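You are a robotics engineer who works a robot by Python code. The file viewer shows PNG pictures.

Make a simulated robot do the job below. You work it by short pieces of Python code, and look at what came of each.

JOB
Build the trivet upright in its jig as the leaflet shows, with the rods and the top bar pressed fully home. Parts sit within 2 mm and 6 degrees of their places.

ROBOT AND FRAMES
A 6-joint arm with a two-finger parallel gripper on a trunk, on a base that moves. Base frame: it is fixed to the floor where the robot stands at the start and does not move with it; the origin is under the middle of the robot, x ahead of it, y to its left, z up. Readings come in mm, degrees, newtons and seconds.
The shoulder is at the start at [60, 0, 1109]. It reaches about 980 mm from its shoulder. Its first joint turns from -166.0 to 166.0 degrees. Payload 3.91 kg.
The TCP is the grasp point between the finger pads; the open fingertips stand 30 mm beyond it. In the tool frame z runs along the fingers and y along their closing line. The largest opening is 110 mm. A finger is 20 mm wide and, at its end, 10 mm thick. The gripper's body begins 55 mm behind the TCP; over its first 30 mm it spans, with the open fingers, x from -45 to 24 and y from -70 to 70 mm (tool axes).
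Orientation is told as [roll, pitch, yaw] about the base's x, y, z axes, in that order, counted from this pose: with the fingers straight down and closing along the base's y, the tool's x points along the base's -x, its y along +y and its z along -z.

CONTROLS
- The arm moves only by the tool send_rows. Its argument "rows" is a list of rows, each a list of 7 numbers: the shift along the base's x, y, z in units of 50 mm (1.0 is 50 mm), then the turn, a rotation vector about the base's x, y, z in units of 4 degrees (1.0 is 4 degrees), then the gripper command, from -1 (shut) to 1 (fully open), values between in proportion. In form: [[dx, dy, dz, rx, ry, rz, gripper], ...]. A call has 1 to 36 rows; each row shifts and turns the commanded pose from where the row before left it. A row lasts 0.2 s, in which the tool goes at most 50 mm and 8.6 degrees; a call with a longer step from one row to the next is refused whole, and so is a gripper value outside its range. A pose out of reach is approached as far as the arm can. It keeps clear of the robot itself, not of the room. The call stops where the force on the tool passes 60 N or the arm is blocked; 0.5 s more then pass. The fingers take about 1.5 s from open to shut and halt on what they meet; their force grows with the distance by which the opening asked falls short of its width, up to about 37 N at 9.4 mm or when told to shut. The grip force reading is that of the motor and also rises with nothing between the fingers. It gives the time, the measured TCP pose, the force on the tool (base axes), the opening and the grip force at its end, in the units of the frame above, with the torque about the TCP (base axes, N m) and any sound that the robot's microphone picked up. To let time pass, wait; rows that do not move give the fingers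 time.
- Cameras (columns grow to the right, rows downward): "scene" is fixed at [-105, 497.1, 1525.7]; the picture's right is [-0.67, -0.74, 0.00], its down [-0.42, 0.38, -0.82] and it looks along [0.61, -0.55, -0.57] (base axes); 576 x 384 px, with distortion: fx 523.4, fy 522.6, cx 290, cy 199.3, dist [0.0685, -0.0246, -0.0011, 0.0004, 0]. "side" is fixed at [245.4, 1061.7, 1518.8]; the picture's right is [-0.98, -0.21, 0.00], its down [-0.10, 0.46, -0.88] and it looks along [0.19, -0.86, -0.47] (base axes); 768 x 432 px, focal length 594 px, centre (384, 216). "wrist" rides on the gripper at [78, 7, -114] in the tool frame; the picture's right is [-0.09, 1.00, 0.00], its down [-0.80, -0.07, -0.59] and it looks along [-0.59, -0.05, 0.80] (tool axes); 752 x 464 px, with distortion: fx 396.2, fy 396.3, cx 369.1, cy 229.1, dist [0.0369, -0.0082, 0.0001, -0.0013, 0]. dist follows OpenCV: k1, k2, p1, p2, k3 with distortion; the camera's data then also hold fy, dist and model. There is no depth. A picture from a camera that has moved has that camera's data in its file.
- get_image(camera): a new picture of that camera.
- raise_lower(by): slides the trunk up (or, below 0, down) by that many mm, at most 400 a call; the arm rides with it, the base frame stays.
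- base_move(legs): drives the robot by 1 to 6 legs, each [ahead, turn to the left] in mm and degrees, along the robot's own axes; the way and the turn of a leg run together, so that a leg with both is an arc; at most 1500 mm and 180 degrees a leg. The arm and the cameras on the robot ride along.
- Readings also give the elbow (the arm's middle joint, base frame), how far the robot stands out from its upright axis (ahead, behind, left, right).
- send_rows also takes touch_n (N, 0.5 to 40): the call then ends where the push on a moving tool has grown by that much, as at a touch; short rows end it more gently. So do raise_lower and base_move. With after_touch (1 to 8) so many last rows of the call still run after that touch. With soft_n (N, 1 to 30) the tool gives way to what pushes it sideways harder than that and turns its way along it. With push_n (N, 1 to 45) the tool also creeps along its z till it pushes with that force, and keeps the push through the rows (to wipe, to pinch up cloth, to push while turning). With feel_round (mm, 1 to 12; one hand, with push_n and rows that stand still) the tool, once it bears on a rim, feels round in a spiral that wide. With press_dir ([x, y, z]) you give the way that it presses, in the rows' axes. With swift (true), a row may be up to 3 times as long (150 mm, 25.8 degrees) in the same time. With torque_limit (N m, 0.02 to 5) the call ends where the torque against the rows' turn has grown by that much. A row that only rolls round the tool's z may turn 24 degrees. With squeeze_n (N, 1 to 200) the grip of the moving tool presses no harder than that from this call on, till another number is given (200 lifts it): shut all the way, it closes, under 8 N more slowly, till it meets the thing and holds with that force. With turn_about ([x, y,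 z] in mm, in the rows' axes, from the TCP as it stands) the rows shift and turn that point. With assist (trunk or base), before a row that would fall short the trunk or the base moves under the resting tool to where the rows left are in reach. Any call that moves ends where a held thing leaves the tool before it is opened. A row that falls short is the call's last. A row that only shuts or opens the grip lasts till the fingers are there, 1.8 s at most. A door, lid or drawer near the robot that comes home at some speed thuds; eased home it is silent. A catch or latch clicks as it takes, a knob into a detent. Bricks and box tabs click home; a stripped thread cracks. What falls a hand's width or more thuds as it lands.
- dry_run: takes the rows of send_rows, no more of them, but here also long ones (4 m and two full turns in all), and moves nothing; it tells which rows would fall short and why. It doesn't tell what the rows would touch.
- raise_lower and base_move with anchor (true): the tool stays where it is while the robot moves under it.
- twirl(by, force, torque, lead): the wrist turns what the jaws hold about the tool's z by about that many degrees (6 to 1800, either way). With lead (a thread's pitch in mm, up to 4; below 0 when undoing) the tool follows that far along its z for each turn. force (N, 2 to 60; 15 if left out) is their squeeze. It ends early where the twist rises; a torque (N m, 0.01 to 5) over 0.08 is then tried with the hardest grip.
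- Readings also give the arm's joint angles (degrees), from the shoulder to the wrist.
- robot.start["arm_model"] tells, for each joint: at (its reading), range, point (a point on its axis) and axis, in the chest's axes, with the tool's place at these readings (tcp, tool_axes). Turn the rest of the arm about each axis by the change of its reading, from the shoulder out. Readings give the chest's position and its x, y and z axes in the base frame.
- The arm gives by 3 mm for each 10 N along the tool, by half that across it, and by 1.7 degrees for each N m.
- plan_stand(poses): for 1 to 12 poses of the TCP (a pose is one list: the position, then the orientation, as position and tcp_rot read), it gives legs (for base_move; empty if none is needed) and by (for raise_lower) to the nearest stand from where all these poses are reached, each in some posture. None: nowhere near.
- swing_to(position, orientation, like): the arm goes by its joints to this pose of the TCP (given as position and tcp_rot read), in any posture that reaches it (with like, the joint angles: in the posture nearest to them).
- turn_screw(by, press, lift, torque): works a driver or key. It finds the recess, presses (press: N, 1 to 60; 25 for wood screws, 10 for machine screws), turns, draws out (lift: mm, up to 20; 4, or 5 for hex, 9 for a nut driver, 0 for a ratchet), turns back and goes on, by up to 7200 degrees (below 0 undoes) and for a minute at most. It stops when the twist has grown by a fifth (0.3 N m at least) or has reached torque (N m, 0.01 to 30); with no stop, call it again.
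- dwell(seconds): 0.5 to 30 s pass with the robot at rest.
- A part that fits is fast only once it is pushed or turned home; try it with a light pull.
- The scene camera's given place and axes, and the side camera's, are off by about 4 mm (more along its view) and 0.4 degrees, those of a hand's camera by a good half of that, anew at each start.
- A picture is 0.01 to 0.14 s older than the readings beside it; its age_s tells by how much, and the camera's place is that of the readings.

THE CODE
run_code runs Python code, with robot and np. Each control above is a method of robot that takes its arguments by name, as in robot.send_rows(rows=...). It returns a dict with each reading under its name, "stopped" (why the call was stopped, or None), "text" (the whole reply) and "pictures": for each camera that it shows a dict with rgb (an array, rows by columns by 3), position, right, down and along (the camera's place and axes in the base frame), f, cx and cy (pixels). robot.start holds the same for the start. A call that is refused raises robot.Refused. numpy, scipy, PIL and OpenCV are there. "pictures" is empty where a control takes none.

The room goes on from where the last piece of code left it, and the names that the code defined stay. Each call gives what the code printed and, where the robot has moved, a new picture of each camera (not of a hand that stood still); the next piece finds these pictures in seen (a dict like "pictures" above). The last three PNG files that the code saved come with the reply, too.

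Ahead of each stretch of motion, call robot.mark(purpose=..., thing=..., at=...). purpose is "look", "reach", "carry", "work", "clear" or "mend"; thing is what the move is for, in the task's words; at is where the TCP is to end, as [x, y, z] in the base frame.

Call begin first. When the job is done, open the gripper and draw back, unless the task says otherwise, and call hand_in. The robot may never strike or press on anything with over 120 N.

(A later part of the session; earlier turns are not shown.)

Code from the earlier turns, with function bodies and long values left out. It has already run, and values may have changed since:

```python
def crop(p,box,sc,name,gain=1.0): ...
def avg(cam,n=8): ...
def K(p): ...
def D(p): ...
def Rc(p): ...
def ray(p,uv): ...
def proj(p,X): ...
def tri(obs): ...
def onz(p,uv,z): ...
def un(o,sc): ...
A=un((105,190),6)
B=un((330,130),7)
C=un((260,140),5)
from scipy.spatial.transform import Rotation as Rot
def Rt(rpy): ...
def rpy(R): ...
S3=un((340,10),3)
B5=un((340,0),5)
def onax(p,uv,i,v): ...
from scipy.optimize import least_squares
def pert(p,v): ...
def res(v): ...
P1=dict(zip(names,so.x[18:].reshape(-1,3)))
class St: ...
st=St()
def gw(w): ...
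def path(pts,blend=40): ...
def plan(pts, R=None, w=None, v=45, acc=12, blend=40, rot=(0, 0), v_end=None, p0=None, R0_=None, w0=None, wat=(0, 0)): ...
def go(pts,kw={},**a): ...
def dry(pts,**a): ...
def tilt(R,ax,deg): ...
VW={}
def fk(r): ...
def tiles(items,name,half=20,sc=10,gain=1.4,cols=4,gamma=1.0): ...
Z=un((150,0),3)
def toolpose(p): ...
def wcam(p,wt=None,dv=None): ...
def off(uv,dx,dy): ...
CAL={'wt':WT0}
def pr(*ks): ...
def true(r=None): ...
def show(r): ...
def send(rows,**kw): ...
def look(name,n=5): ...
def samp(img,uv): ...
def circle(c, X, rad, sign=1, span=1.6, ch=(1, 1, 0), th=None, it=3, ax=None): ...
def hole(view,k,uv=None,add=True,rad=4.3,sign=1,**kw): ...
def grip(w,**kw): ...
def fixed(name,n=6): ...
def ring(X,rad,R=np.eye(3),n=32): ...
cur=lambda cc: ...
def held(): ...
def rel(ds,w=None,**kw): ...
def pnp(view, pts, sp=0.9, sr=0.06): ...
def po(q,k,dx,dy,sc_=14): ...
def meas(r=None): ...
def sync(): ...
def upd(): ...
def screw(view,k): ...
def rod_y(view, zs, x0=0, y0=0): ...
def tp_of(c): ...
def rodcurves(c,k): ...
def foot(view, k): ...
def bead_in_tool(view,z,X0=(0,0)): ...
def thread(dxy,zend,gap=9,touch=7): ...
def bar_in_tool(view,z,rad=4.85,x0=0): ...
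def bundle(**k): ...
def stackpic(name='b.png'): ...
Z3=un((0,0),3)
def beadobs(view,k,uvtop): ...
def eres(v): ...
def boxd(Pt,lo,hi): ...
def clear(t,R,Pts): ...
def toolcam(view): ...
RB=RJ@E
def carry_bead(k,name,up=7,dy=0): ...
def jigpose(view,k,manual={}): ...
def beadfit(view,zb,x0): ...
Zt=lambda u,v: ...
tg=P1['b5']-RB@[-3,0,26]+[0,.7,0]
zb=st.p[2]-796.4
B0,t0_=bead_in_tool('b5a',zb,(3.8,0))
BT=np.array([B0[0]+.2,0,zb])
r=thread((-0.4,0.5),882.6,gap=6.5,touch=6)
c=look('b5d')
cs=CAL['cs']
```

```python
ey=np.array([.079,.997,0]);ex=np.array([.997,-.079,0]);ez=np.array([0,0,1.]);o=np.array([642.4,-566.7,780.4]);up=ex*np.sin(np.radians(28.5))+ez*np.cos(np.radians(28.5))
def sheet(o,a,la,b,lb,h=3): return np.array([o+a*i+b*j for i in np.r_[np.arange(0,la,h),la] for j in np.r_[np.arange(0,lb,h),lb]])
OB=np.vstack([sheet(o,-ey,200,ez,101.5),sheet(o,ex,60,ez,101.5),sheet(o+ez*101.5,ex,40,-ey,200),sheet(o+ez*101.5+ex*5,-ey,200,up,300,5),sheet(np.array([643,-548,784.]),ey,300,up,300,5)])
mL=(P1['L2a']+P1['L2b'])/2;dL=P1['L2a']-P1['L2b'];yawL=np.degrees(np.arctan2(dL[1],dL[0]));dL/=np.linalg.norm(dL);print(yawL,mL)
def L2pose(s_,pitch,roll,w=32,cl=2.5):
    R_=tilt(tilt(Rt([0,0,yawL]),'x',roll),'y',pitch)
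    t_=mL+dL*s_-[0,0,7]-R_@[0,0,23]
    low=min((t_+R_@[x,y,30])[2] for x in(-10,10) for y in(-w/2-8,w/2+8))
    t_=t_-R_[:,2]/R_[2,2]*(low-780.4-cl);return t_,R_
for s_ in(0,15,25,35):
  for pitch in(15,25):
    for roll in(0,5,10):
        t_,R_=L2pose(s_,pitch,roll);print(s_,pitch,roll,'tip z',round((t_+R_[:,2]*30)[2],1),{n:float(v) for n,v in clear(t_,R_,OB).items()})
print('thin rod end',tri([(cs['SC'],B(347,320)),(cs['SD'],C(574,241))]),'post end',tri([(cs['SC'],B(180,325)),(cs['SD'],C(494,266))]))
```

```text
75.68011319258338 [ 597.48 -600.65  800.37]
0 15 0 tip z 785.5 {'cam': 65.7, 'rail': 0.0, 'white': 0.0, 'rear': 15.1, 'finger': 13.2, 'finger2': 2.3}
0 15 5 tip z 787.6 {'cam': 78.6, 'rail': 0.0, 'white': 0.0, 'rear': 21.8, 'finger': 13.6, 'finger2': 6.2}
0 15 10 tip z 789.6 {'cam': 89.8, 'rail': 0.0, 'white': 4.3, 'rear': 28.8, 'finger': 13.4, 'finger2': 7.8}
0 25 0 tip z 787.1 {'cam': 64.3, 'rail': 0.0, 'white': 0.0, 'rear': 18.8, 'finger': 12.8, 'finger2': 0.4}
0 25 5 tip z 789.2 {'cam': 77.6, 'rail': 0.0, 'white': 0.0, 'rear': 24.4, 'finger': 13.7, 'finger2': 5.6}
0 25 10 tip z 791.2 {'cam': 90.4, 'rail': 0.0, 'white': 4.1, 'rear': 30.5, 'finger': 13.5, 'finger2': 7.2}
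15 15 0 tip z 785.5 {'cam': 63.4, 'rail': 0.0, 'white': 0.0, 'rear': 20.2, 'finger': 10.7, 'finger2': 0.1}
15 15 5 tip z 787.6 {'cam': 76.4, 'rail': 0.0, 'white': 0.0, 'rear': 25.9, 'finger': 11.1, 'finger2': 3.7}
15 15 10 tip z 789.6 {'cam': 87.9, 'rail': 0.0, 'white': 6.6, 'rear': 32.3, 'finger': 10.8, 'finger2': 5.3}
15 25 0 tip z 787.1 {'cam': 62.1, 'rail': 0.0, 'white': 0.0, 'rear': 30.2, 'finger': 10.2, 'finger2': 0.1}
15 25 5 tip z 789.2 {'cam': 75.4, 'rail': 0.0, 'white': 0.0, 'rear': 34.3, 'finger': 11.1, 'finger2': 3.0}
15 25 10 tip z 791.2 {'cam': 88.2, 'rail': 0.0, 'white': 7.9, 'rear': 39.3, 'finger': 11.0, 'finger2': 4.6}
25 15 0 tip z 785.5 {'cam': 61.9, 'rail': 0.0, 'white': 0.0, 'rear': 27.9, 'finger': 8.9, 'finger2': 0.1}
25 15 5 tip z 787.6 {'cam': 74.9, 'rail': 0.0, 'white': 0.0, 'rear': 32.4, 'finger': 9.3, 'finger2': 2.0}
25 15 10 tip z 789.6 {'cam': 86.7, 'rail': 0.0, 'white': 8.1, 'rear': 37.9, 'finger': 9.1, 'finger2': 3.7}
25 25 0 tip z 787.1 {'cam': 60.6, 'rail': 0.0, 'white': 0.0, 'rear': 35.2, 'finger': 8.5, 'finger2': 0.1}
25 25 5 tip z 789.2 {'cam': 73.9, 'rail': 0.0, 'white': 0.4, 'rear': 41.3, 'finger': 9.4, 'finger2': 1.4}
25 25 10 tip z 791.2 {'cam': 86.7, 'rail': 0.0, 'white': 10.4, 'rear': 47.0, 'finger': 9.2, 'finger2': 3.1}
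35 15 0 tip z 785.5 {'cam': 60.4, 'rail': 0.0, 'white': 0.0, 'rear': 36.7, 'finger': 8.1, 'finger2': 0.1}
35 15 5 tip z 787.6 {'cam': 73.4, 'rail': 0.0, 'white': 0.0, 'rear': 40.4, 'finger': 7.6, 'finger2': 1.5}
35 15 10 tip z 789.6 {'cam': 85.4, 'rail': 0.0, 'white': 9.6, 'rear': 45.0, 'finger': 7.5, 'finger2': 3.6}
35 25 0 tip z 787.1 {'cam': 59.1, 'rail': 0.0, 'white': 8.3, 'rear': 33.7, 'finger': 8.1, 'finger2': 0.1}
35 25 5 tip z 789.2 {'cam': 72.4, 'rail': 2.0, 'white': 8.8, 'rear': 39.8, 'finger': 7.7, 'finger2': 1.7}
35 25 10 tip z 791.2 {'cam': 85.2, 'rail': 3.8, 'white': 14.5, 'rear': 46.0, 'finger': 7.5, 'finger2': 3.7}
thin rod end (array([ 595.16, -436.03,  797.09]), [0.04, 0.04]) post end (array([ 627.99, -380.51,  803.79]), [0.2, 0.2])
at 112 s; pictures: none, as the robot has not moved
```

```python
wt=CAL['wt'];print([onax(wt,Z(*q),0,10) for q in((915,535),(965,545),(1000,630),(1070,795))])
def clear(t,R,Pts,w=27):
    L=(Pts-t)@R;h=w/2
    return {k:round(float(v),1) for k,v in dict(cam=np.linalg.norm(L-[86,7,-126],axis=1).min()-25,rail=boxd(L,[-23,-59,-78],[23,59,-55]),white=boxd(L,[-25,-60,-115],[25,60,-76]),rear=boxd(L,[-45,-20,-110],[-22,20,-60]),f=boxd(L,[-10,-h-10.5,5],[10,h+10.5,30]),f2=boxd(L,[-11,-h-16,-20],[11,h+16,8]),f3=boxd(L,[-13,-h-20,-55],[13,h+20,-20])).items()}
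for s_ in(42,48,54,60):
  for pitch in(20,25,30):
    for roll in(0,3):
        t_,R_=L2pose(s_,pitch,roll,w=27);print(s_,pitch,roll,'tip z',round((t_+R_[:,2]*30)[2],1),clear(t_,R_,OB))
```

```text
[array([10.  , 29.53,  2.78]), array([10.  , 34.46, -0.26]), array([ 10.  ,  34.46, -17.15]), array([ 10.  ,  34.59, -41.61])]
42 20 0 tip z 786.3 {'cam': 59.1, 'rail': 0.0, 'white': 6.2, 'rear': 36.3, 'f': 11.1, 'f2': 5.6, 'f3': 1.7}
42 20 3 tip z 787.4 {'cam': 67.0, 'rail': 0.7, 'white': 6.2, 'rear': 40.2, 'f': 10.8, 'f2': 6.5, 'f3': 4.1}
42 25 0 tip z 787.1 {'cam': 58.0, 'rail': 5.1, 'white': 10.7, 'rear': 32.7, 'f': 11.1, 'f2': 5.6, 'f3': 4.8}
42 25 3 tip z 788.2 {'cam': 66.0, 'rail': 7.4, 'white': 15.4, 'rear': 36.3, 'f': 10.8, 'f2': 6.6, 'f3': 6.4}
42 30 0 tip z 787.9 {'cam': 56.5, 'rail': 2.0, 'white': 7.1, 'rear': 29.0, 'f': 11.1, 'f2': 5.6, 'f3': 8.7}
42 30 3 tip z 789.0 {'cam': 64.6, 'rail': 6.2, 'white': 12.7, 'rear': 32.3, 'f': 10.8, 'f2': 6.6, 'f3': 10.1}
48 20 0 tip z 786.3 {'cam': 58.2, 'rail': 4.9, 'white': 12.1, 'rear': 35.5, 'f': 9.7, 'f2': 5.6, 'f3': 6.5}
48 20 3 tip z 787.4 {'cam': 66.1, 'rail': 6.0, 'white': 12.2, 'rear': 39.3, 'f': 9.7, 'f2': 6.6, 'f3': 7.9}
48 25 0 tip z 787.1 {'cam': 57.1, 'rail': 4.0, 'white': 9.8, 'rear': 31.9, 'f': 9.9, 'f2': 5.7, 'f3': 10.6}
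48 25 3 tip z 788.2 {'cam': 65.1, 'rail': 8.3, 'white': 15.5, 'rear': 35.4, 'f': 10.0, 'f2': 6.8, 'f3': 11.7}
48 30 0 tip z 787.9 {'cam': 56.2, 'rail': 0.7, 'white': 6.4, 'rear': 28.2, 'f': 10.0, 'f2': 6.2, 'f3': 14.7}
48 30 3 tip z 789.0 {'cam': 64.4, 'rail': 5.6, 'white': 11.8, 'rear': 31.3, 'f': 10.2, 'f2': 7.5, 'f3': 15.8}
54 20 0 tip z 786.3 {'cam': 57.3, 'rail': 5.6, 'white': 12.3, 'rear': 34.5, 'f': 7.2, 'f2': 7.3, 'f3': 12.4}
54 20 3 tip z 787.4 {'cam': 65.2, 'rail': 10.4, 'white': 18.1, 'rear': 38.3, 'f': 6.8, 'f2': 8.3, 'f3': 13.4}
54 25 0 tip z 787.1 {'cam': 56.2, 'rail': 2.9, 'white': 8.9, 'rear': 30.9, 'f': 7.2, 'f2': 8.6, 'f3': 15.2}
54 25 3 tip z 788.2 {'cam': 64.3, 'rail': 7.6, 'white': 14.7, 'rear': 34.4, 'f': 6.9, 'f2': 9.7, 'f3': 17.4}
54 30 0 tip z 787.9 {'cam': 56.4, 'rail': 0.4, 'white': 6.0, 'rear': 27.2, 'f': 7.3, 'f2': 8.4, 'f3': 13.7}
54 30 3 tip z 789.0 {'cam': 64.6, 'rail': 5.2, 'white': 10.7, 'rear': 30.4, 'f': 7.1, 'f2': 10.3, 'f3': 16.4}
60 20 0 tip z 786.3 {'cam': 56.4, 'rail': 5.0, 'white': 11.3, 'rear': 33.6, 'f': 6.2, 'f2': 9.1, 'f3': 15.9}
60 20 3 tip z 787.4 {'cam': 64.3, 'rail': 9.6, 'white': 17.2, 'rear': 37.4, 'f': 5.9, 'f2': 10.5, 'f3': 18.7}
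60 25 0 tip z 787.1 {'cam': 55.7, 'rail': 2.1, 'white': 8.2, 'rear': 30.0, 'f': 6.3, 'f2': 8.3, 'f3': 14.4}
60 25 3 tip z 788.2 {'cam': 63.9, 'rail': 7.0, 'white': 13.9, 'rear': 33.5, 'f': 5.9, 'f2': 9.8, 'f3': 17.4}
60 30 0 tip z 787.9 {'cam': 57.0, 'rail': 0.9, 'white': 5.1, 'rear': 26.2, 'f': 6.3, 'f2': 7.5, 'f3': 12.7}
60 30 3 tip z 789.0 {'cam': 65.3, 'rail': 4.4, 'white': 9.7, 'rear': 29.4, 'f': 6.0, 'f2': 9.3, 'f3': 15.6}
at 112 s; pictures: none, as the robot has not moved
```

```python
tL,RL=L2pose(52,20,4,w=28);print(tL,rpy(RL))
above=tL+[-8,2,50]
for d in([0,0,0],[-1.4,.4,20],[-4,1,35],[-8,2,50],[-20,5,90],[-35,8,130]):print(d,clear(tL+d,RL,OB,28))
robot.mark(purpose='clear',thing='fourth bead',at=[470,179,965])
grip(28);sync()
pts=[[st.p[0],st.p[1],990],tL+[-40,10,140],above]
rows=plan(pts,R=RL,v=48,acc=12,v_end=8,blend=[28,60],rot=(130,90))[0]
dr=robot.dry_run(rows=rows+plan([tL],p0=above,R0_=RL,v=45,acc=30)[0])['text'];print(len(rows),dr)
if 'every row' in dr:
    robot.mark(purpose='reach',thing='second long bar',at=[float(x) for x in tL])
    send(rows);upd();c=look('L2a');crop(c,(100,0,560,290),3,'a.png',1.6)
    sc=fixed('scene');sd=fixed('side');tiles([(q,proj(q,tL+[0,0,40])[0],2) for q in(sc,sd)],'b.png',half=55,sc=7,cols=2)
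```

```text
[ 610.85 -541.88  815.97] [-4.26 19.95 74.23]
[0, 0, 0] {'cam': 68.1, 'rail': 10.2, 'white': 16.3, 'rear': 40.0, 'f': 7.0, 'f2': 7.3, 'f3': 11.8}
[-1.4, 0.4, 20] {'cam': 78.9, 'rail': 11.0, 'white': 16.8, 'rear': 50.7, 'f': 12.0, 'f2': 8.6, 'f3': 12.4}
[-4, 1, 35] {'cam': 88.3, 'rail': 12.4, 'white': 22.3, 'rear': 60.2, 'f': 14.6, 'f2': 11.1, 'f3': 13.8}
[-8, 2, 50] {'cam': 99.1, 'rail': 20.3, 'white': 31.0, 'rear': 70.9, 'f': 18.7, 'f2': 15.1, 'f3': 19.2}
[-20, 5, 90] {'cam': 128.9, 'rail': 48.4, 'white': 59.0, 'rear': 92.0, 'f': 31.1, 'f2': 34.9, 'f3': 50.3}
[-35, 8, 130] {'cam': 161.3, 'rail': 79.6, 'white': 90.1, 'rear': 118.6, 'f': 59.1, 'f2': 69.7, 'f3': 81.6}
t 112.8 true [469.52 178.14 881.4 ] [-0.01 14.99 85.35] cmd [469.72 179.04 882.6 ] | read [469.6, 179.7, 879.6] [-0.2, 15.0, 85.3] F [0.3, 0.3, -0.3] T [-0.01, 0.01, -0.03] w 28.3 gf 0.0 stop None {'mean force': [-0.04, -0.08, 1.52]}
24 every row is in reach
t 118.1 true [ 603.37 -538.31  867.23] [-3.91 19.95 74.52] cmd [ 602.85 -539.88  865.97] | read [603.1, -538.8, 866.4] [-4.0, 19.9, 74.4] F [-0.4, 0.4, 0.6] T [-0.01, -0.02, -0.01] w 28.3 gf 0.1 stop None {}
L2a tool [ 603.37 -538.31  867.23] [-3.91 19.95 74.52]
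at 118 s; pictures: scene, wrist, side, a.png, b.png
```

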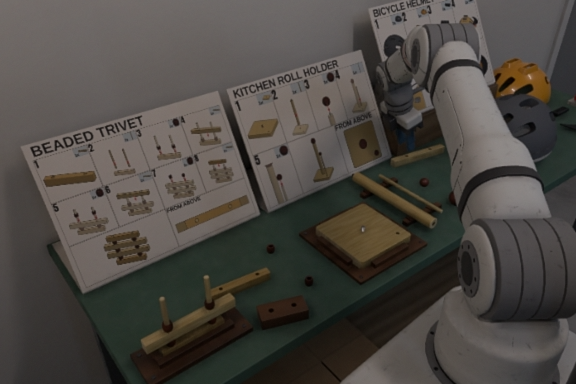

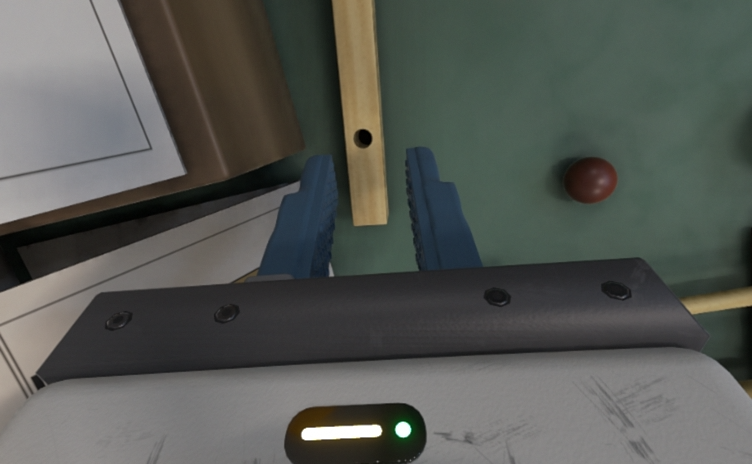

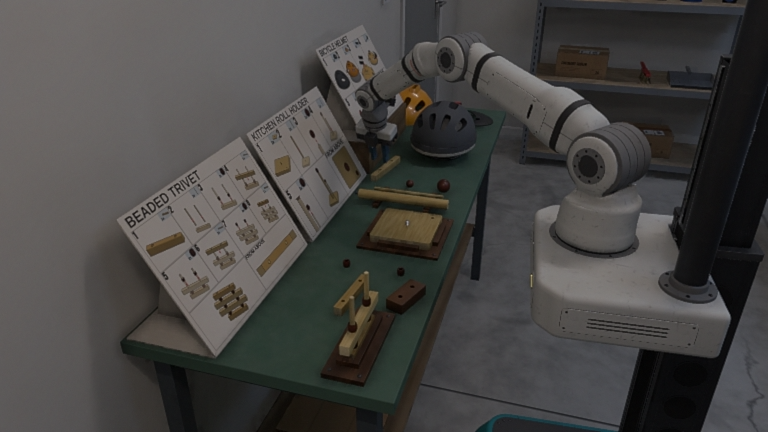

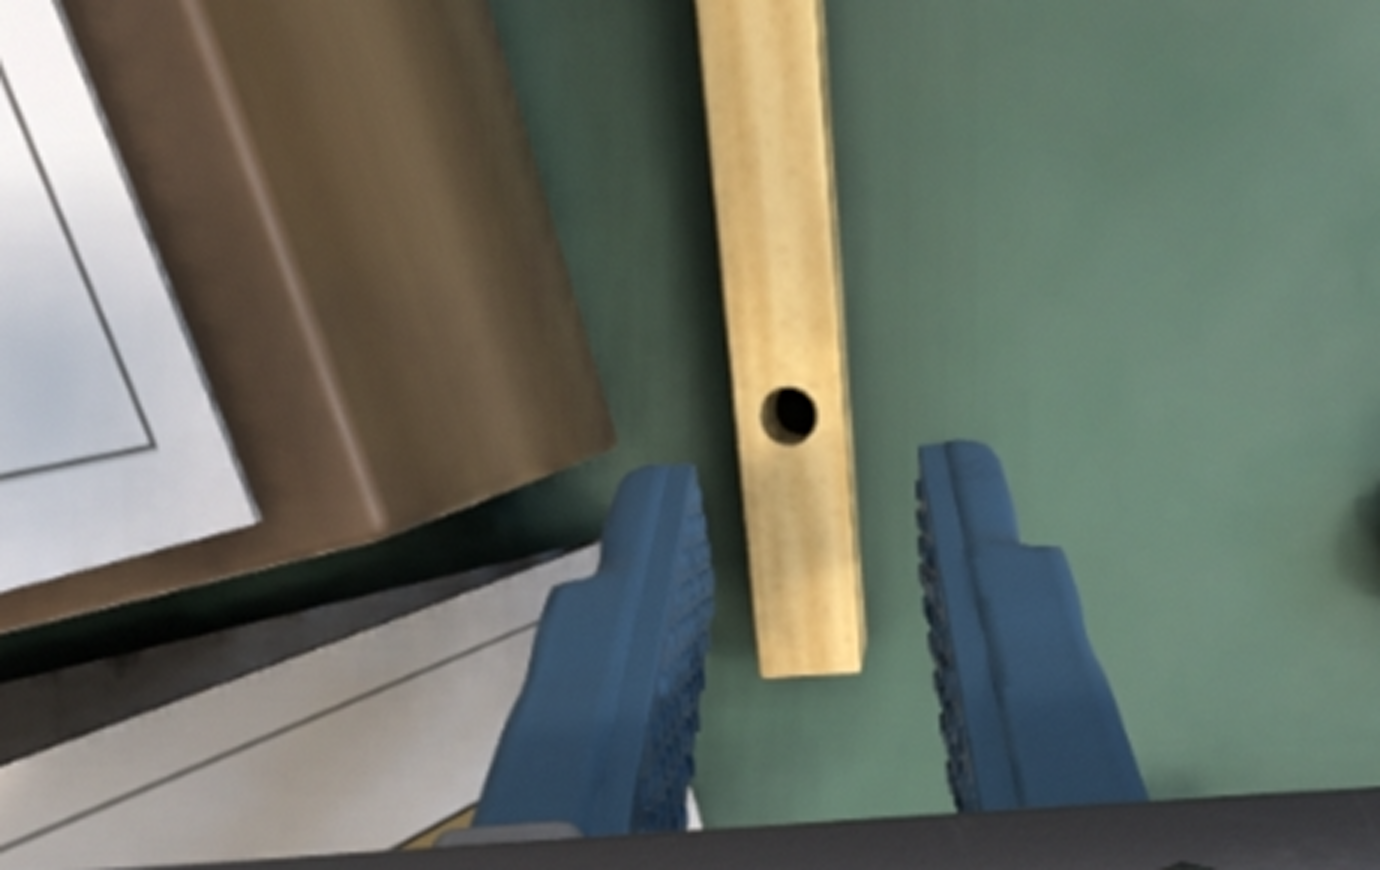

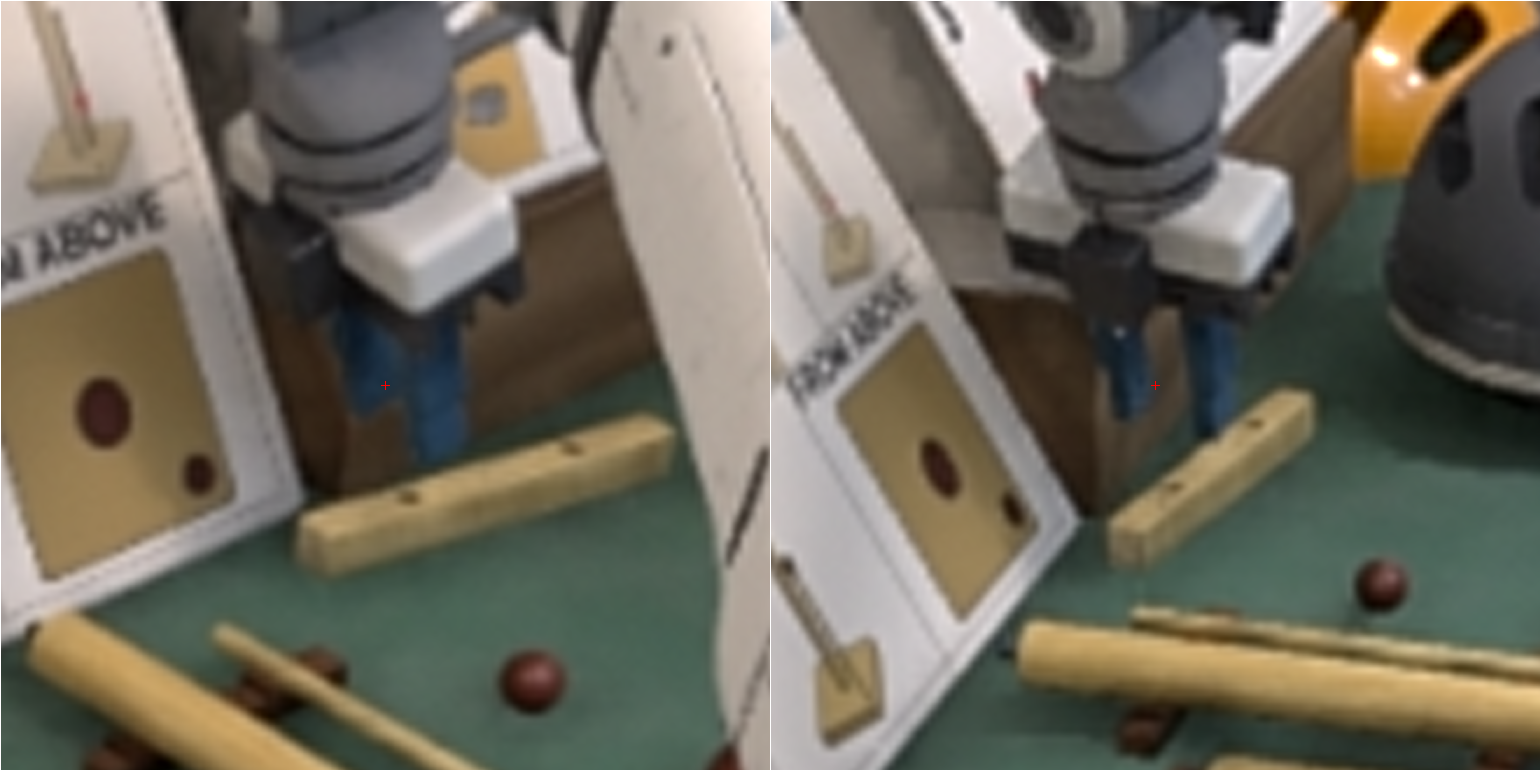

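```python
Zq=un((100,0),3)
th=hole('L2a','L2a',rad=4.85,add=False)
c,t,R=pnp('L2a',[(P1['L2a'],th[1],.8),(P1['ball2'],(590.5,180),2.5),(np.array([642.4,-566.7,780.4]),Zq(617,445),1.5)])
print('cmd',st.p,'box foot',onz(c,Zq(617,445),780.4),'top',[onz(c,Zq(386,537),z) for z in(878,880.4,883)])
print('leaflet edge',[onax(c,Zq(*q),1,y) for q,y in(((603,541),-549),((0,765),-553))],onz(c,Zq(700,820),783))
print('bar',onz(c,Zq(758,0),800.4),onz(c,Zq(811,675),800.4))
```

```text
L2a L2a [ 606.14 -561.63  800.37] r 4.79 e 0.03
pnp [ 1.12 -0.32  0.01 -0.   -0.01  0.  ] cost 1.12 tool [ 604.49 -538.63  867.23] [-3.92 19.95 74.52]
cmd [ 603.05 -538.97  866.53] box foot [ 642.05 -566.54  780.4 ] top [array([ 642.89, -565.8 ,  878.  ]), array([ 641.69, -565.83,  880.4 ]), array([ 640.39, -565.87,  883.  ])]
leaflet edge [array([ 658.21, -549.  ,  758.69]), array([ 722.15, -553.  ,  853.39])] [ 652.59 -492.17  783.  ]
bar [ 591.58 -620.66  800.4 ] [ 618.14 -518.47  800.4 ]
at 118 s; pictures: none, as the robot has not moved
```

```python
st.p=np.array([604.1,-538.7,866.9])
r=go([tL+[-1.5,.4,22],tL],v=8,acc=5,blend=8,kw=dict(touch_n=4))
c=look('L2b');crop(c,(200,0,520,290),3,'a.png',1.6);th=hole('L2b','L2a',rad=4.85,add=False)
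t,R=true();print(R.T@(onz(c,th[1],800.4)-t))
```

```text
t 120.7 true [ 608.43 -543.74  816.27] [-3.96 19.9  74.47] cmd [ 610.85 -541.88  815.97] | read [607.8, -543.3, 815.2] [-4.0, 19.9, 74.4] F [1.0, 0.3, 0.5] T [0.0, -0.02, 0.0] w 28.3 gf 0.0 stop None {}
L2b tool [ 608.43 -543.74  816.27] [-3.96 19.9  74.47]
L2b L2a [ 605.92 -562.89  800.37] r 4.81 e 0.03
[12.59 -1.21 21.57]
at 121 s; pictures: scene, wrist, side, a.png
```

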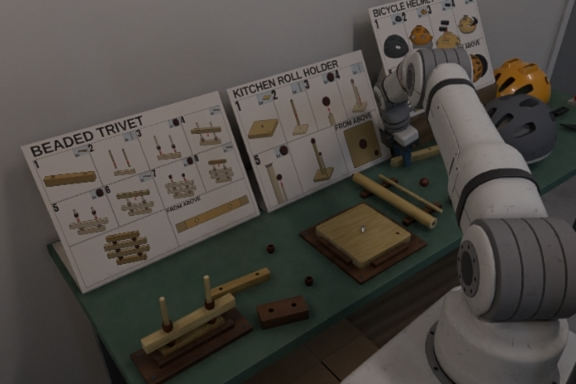

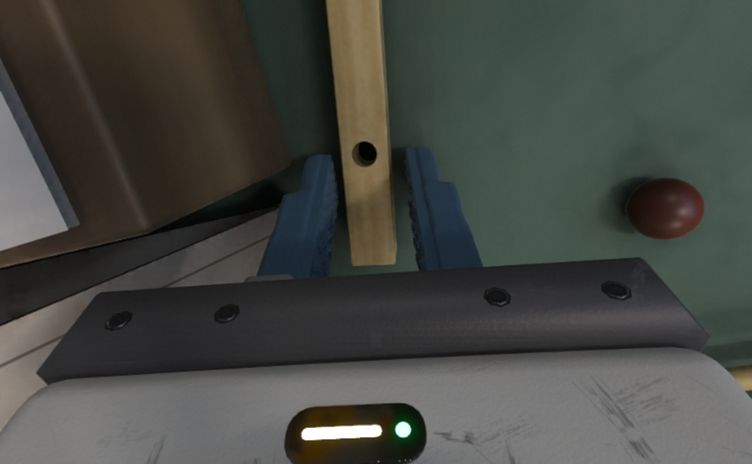

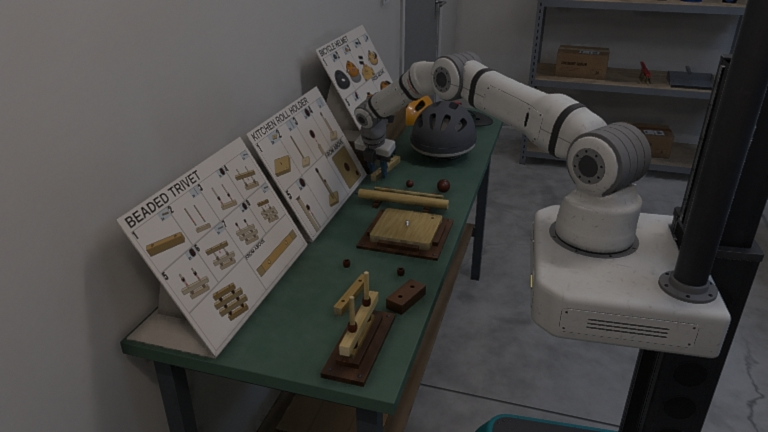

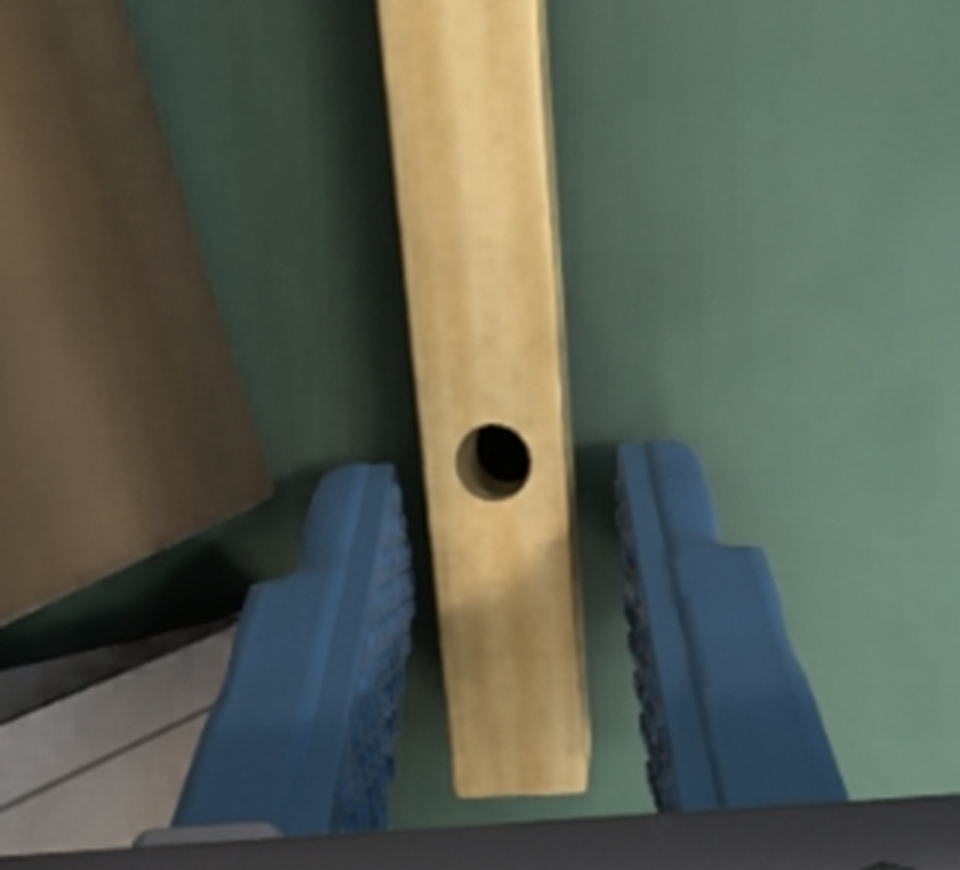

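```python
E=Rot.from_euler('y',20,degrees=True).as_matrix()
upd();r=grip(0);look('L2c')
def barfit(view,x0,z0,rad=4.82,hw=9.0,xs=None):
    # pose of the held bar's top face in the level tool frame: hole place, height, pitch, yaw
    q=toolcam(view);img=(q['rgb']/255.)**1.6@np.array([1,.5,-.8]);v=np.array([x0,0,z0,0,0.])
    def fr(v): return v[:3],Rot.from_euler('yz',v[3:5],degrees=True).as_matrix()
    for it in range(3):
        o,M=fr(v);X,r_,e,cur=circle(q,o,rad,1,span=2.5 if it==0 else 1,it=4);uh=proj(q,X)[0];ED=[]
        for x in xs:
            for sg in(-1,1):
                yy=sg*(hw+np.linspace(-1.8,1.8,73));uv=proj(q,o+np.c_[0*yy+x,yy,0*yy]@M.T)
                if uv[:,1].min()<3:continue
                ED.append((sg,uv[np.gradient(samp(img,uv)).argmin()]))
        rs=[(sg,)+ray(q,u) for sg,u in ED]
        def res(v):
            o,M=fr(v);out=list((proj(q,o)[0]-uh)*2)
            for sg,oo,d in rs:
                a=M.T@(oo-o);d=M.T@d;out.append((a-d*a[2]/d[2])[1]-sg*hw)
            return out
        so=least_squares(res,v,loss='soft_l1',f_scale=.05);v=so.x
    print(view,'hole',v[:3],'pitch,yaw',v[3:],'r',round(r_,2),'rms',round(float(np.std(so.fun)),3));return v
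XS=np.r_[np.arange(-40,-22,2),np.arange(4,50,2)]
barfit('L2c',19,16,xs=XS)
assert r['grip_width']>15
robot.mark(purpose='carry',thing='second long bar',at=[478,274,900])
r=go([st.p+[-1.5,.4,22],st.p+[-10,2,55]],v=18,acc=6,v_end=12,blend=10);look('L2d');barfit('L2d',19,16,xs=XS)
tiles([(VW[k],(370,140),1.5) for k in('L2b','L2c','L2d')],'a.png',half=135,sc=2,cols=3)
```

```text
t 121.2 true [ 608.61 -543.81  815.97] [-3.95 19.88 74.48] cmd [ 609.96 -542.29  815.99] | read [607.9, -543.3, 814.8] [-4.0, 19.9, 74.4] F [-0.3, -0.6, 0.8] T [0.01, -0.01, 0.0] w 16.6 gf 37.5 stop None {'mean force': [-0.01, -0.33, -0.33]}
L2c tool [ 608.61 -543.81  815.97] [-3.95 19.88 74.48]
L2c hole [18.95 -0.08 18.21] pitch,yaw [1.72 0.34] r 4.92 rms 0.098
t 122.6 true [ 600.07 -542.75  870.41] [-3.89 19.81 74.64] cmd [ 599.96 -540.29  870.99] | read [600.1, -543.7, 869.3] [-4.0, 19.8, 74.4] F [-0.7, 0.1, 0.3] T [0.02, -0.04, 0.03] w 16.6 gf 36.8 stop None {}
L2d tool [ 600.07 -542.75  870.41] [-3.89 19.81 74.64]
L2d hole [18.88 -0.1  19.09] pitch,yaw [2.98 0.38] r 4.96 rms 0.101
at 123 s; pictures: scene, wrist, side, a.png
```

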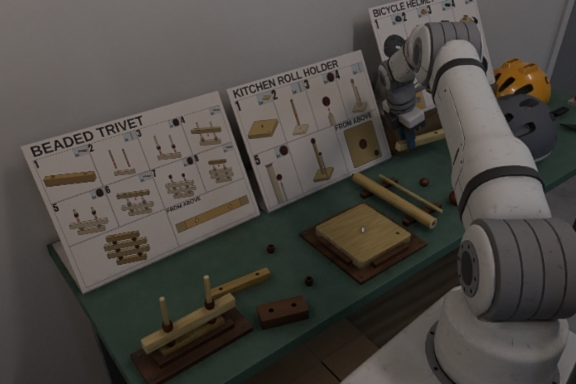

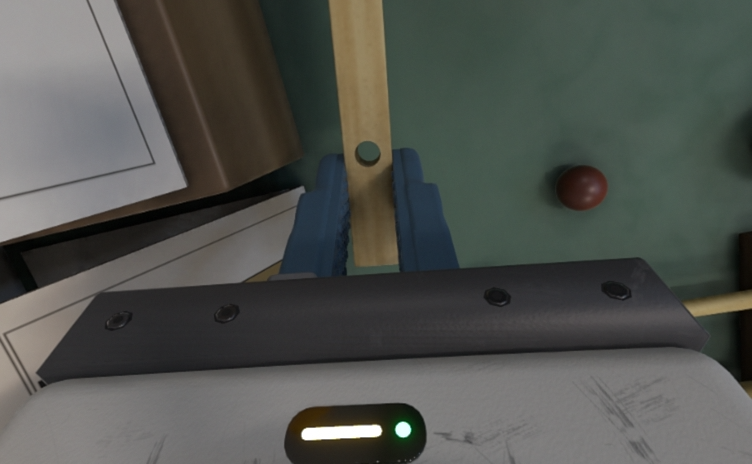

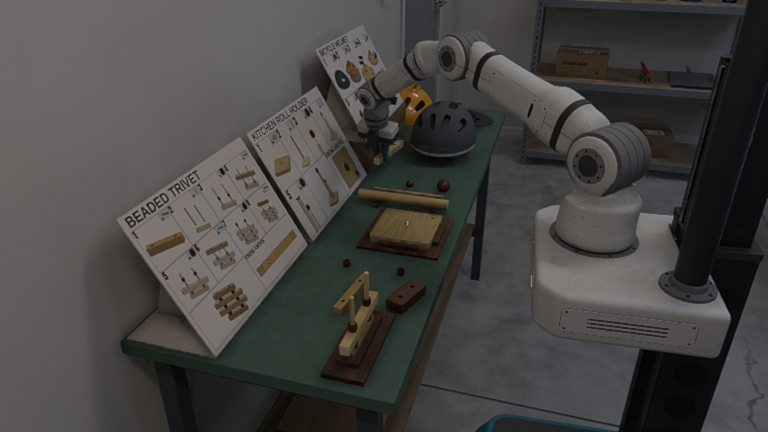

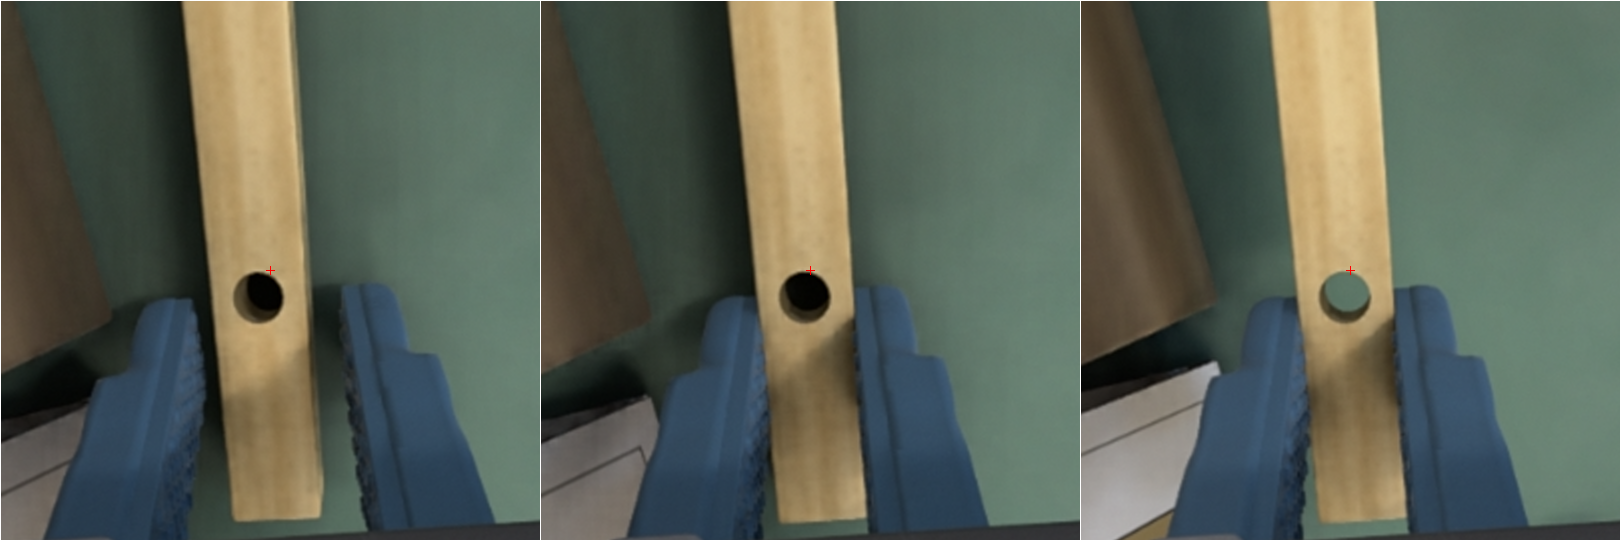

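```python
upd();HA=np.array([19,-.1,15.7])
RB2=Rt([0,0,85.5])@E
tg=P1['T1']+[0,0,12]-Rt([0,0,85.5])@(HA+[0,0,20]);print(tg)
r=go([[555,-500,990],tg+[0,0,24],tg],R=RB2,v=45,acc=9,v_end=6,blend=[70,21],rot=(30,100))
c=look('L2e');barfit('L2e',19,16,xs=XS)
sc=fixed('scene');sd=fixed('side');mid=(P1['T1']+P1['T2'])/2;t,R=toolpose(VW['L2e']);RLv=R@E.T
def barcurves(q,t,RLv,HA,ends=(-45,125),sgn=1):
    out=[proj(q,ring(t+RLv@(HA+[d,0,0]),4.8,n=12)) for d in(0,80*sgn)]
    out+=[proj(q,[t+RLv@(HA+[x,y,z]) for x in np.linspace(*ends,18) for y in(-9,9) for z in(0,20)])];return out
tiles([(q,proj(q,mid+[0,0,10])[0],1.8,rodcurves(q,'T1')+rodcurves(q,'T2')+barcurves(q,t,RLv,HA)) for q in(sc,sd)],'b.png',half=56,sc=8,cols=2)
tiles([(c,(367,152),1.8,rodcurves(c,'T1')+[proj(c,ring(t+RLv@(HA+[0,0,z]),4.8)) for z in(0,20)])],'a.png',half=30,sc=12,cols=1)
print(t+RLv@HA-P1['T1'],t+RLv@(HA+[80,0,0])-P1['T2'])
```

```text
[477.46 273.88 968.33]
t 128.2 true [475.14 272.52 965.68] [ 0.   20.03 85.71] cmd [477.46 273.88 968.33] | read [475.1, 272.4, 965.9] [0.0, 20.0, 85.7] F [-0.3, 0.2, -0.6] T [0.02, 0.03, 0.0] w 16.6 gf 37.0 stop None {}
L2e tool [475.14 272.52 965.68] [ 0.   20.03 85.71]
L2e hole [19.12 -0.09 16.44] pitch,yaw [0.41 0.32] r 4.88 rms 0.388
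[-2.26 -1.37 29.36] [-2.   -1.35 29.39]
at 128 s; pictures: scene, wrist, side, b.png, a.png
```

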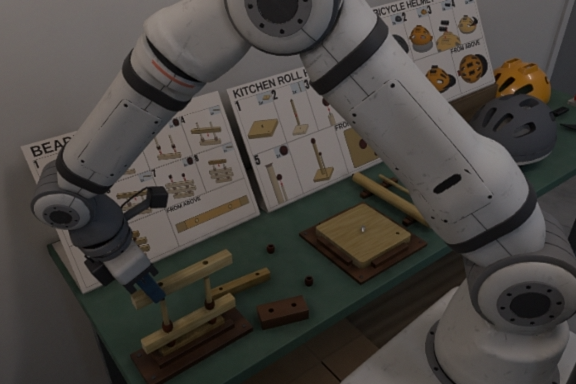

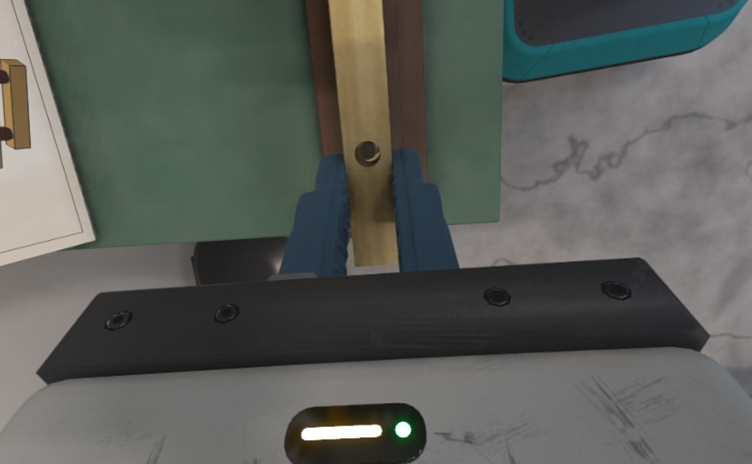

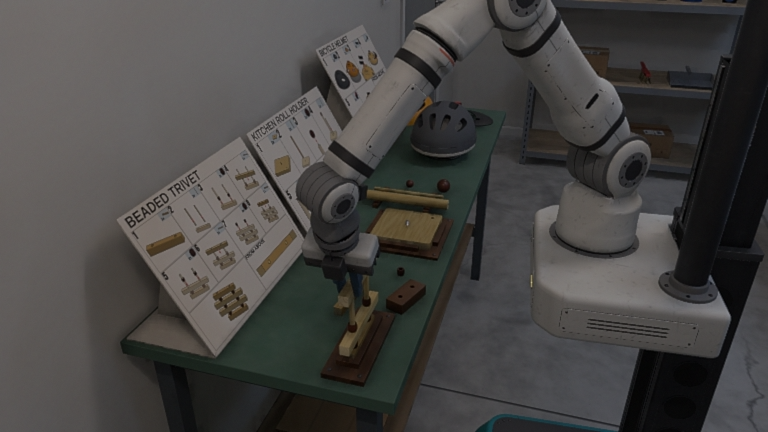

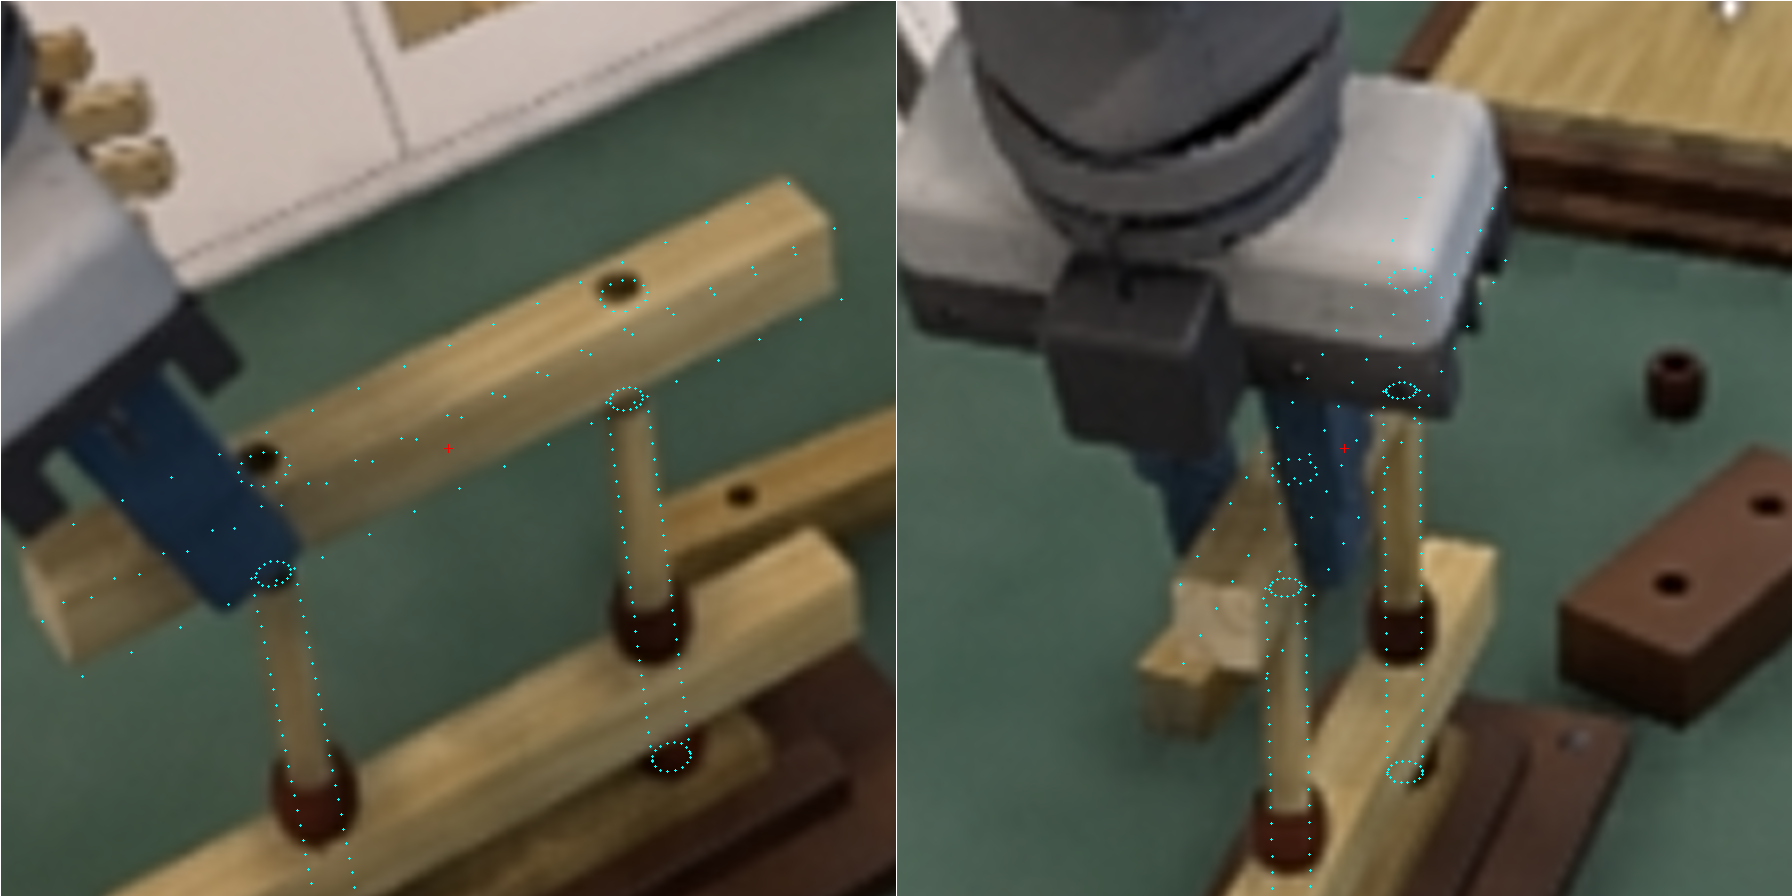

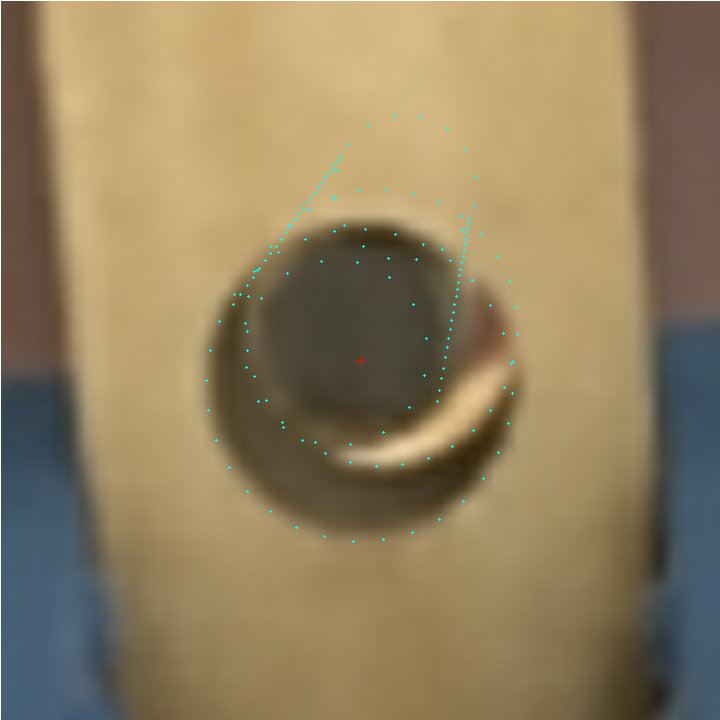

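```python
st.p[2]=967
r=rel([[1.0,0.35,-4],[0.4,0.15,-3],[0,0,-1.3]])
c=look('L2f');sc=fixed('scene');sd=fixed('side');t,R=toolpose(VW['L2f']);RLv=R@E.T
tiles([(q,proj(q,mid+[0,0,10])[0],1.8,rodcurves(q,'T1')+rodcurves(q,'T2')+barcurves(q,t,RLv,HA)) for q in(sc,)],'b.png',half=40,sc=11,cols=1)
q=toolcam('L2f');tiles([(q,(367,152),3,[proj(q,ring(HA+[0,0,z],rr)) for z,rr in((0,4.8),(20,4.8),(22,3.4))])],'a.png',half=20,sc=18,cols=1)
```

```text
t 129.2 true [477.49 273.96 958.15] [ 0.09 20.06 85.82] cmd [478.86 274.38 958.7 ] | read [477.1, 273.0, 957.7] [0.0, 20.0, 85.7] F [-0.7, 0.2, -0.8] T [0.06, -0.02, 0.01] w 16.6 gf 37.0 stop None {}
L2f tool [477.49 273.96 958.15] [ 0.09 20.06 85.82]
at 129 s; pictures: scene, wrist, side, b.png, a.png
```

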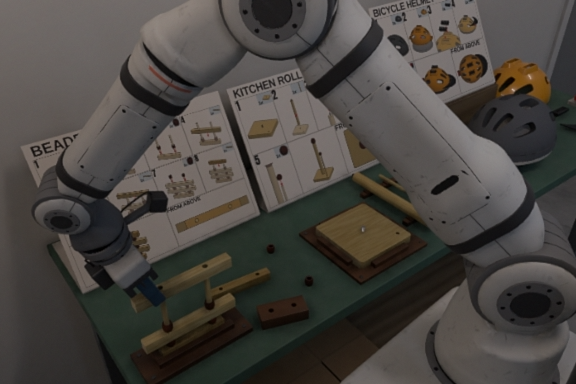

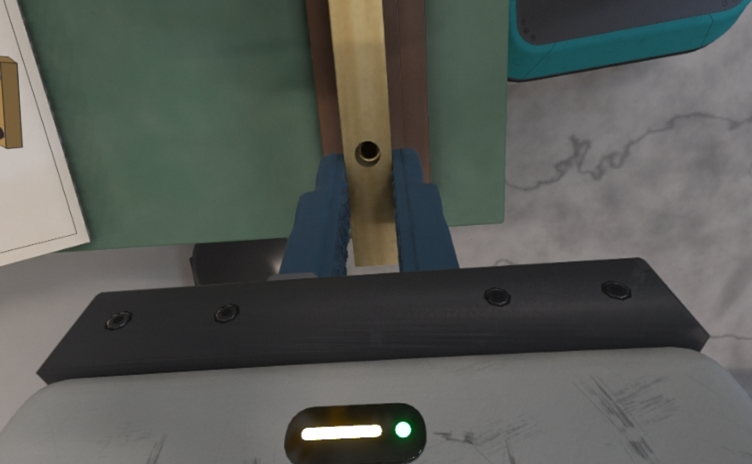

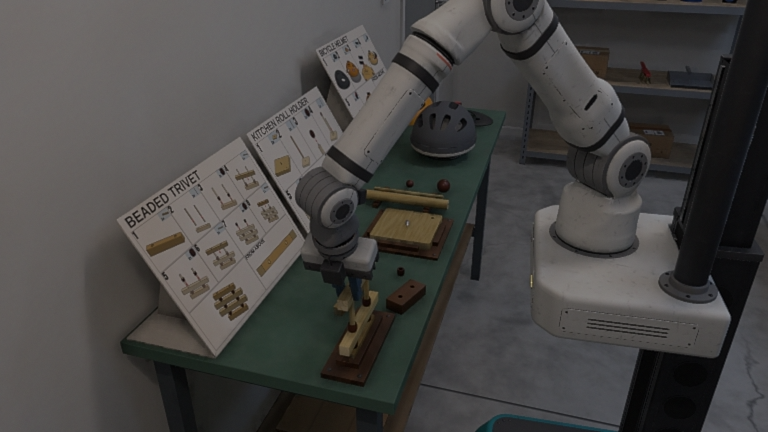

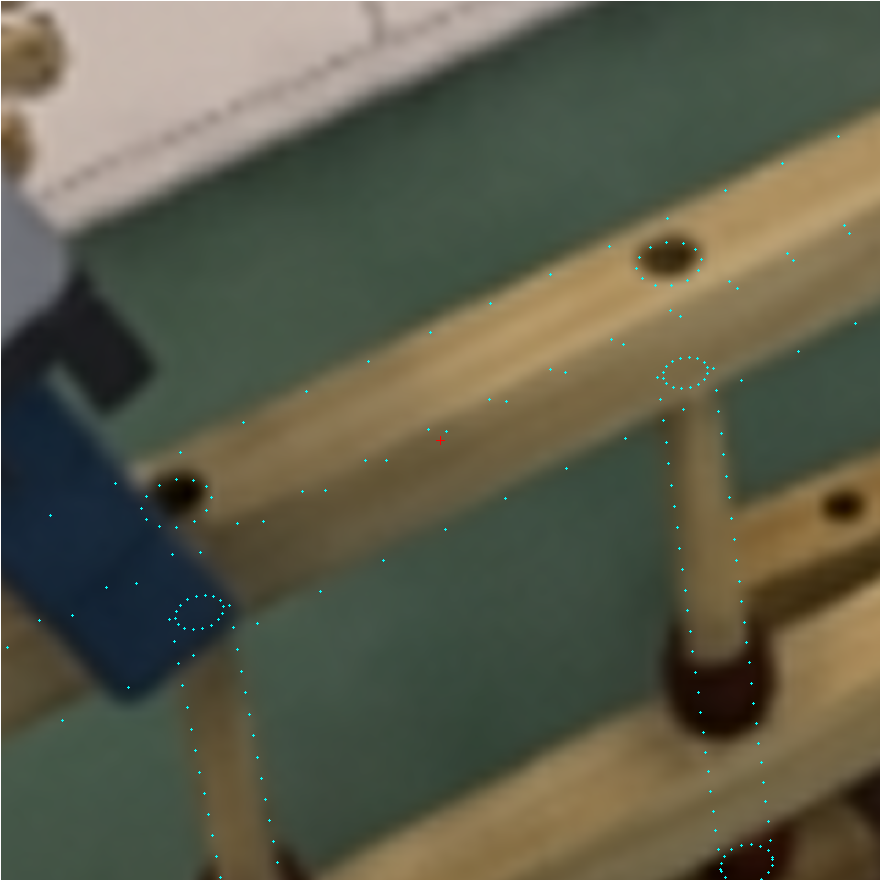

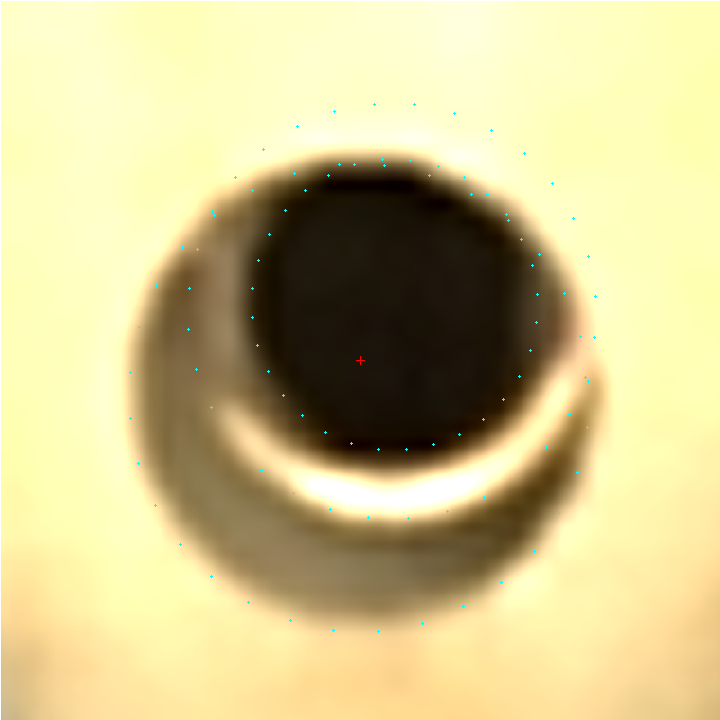

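```python
rem=st.p[2]-900.8-10.5;n=int(np.ceil(rem/4.9))
r=rel([[0,0,-1.5],[0,0,-1.5],[0,0,-2],[0,0,-2.5],[0,0,-3]]+[[0,0,-rem/n]]*n,touch_n=5)
c=look('L2g');sc,sd=stackpic()
```

```text
t 132.7 true [479.07 274.7  900.42] [ 0.02 19.96 85.8 ] cmd [478.86 274.38 900.8 ] | read [476.4, 274.3, 900.9] [0.0, 20.0, 85.7] F [0.1, -0.7, 0.1] T [0.02, -0.02, 0.0] w 16.6 gf 36.8 stop None {}
L2g tool [479.07 274.7  900.42] [ 0.02 19.96 85.8 ]
at 133 s; pictures: scene, wrist, side, b.png
```

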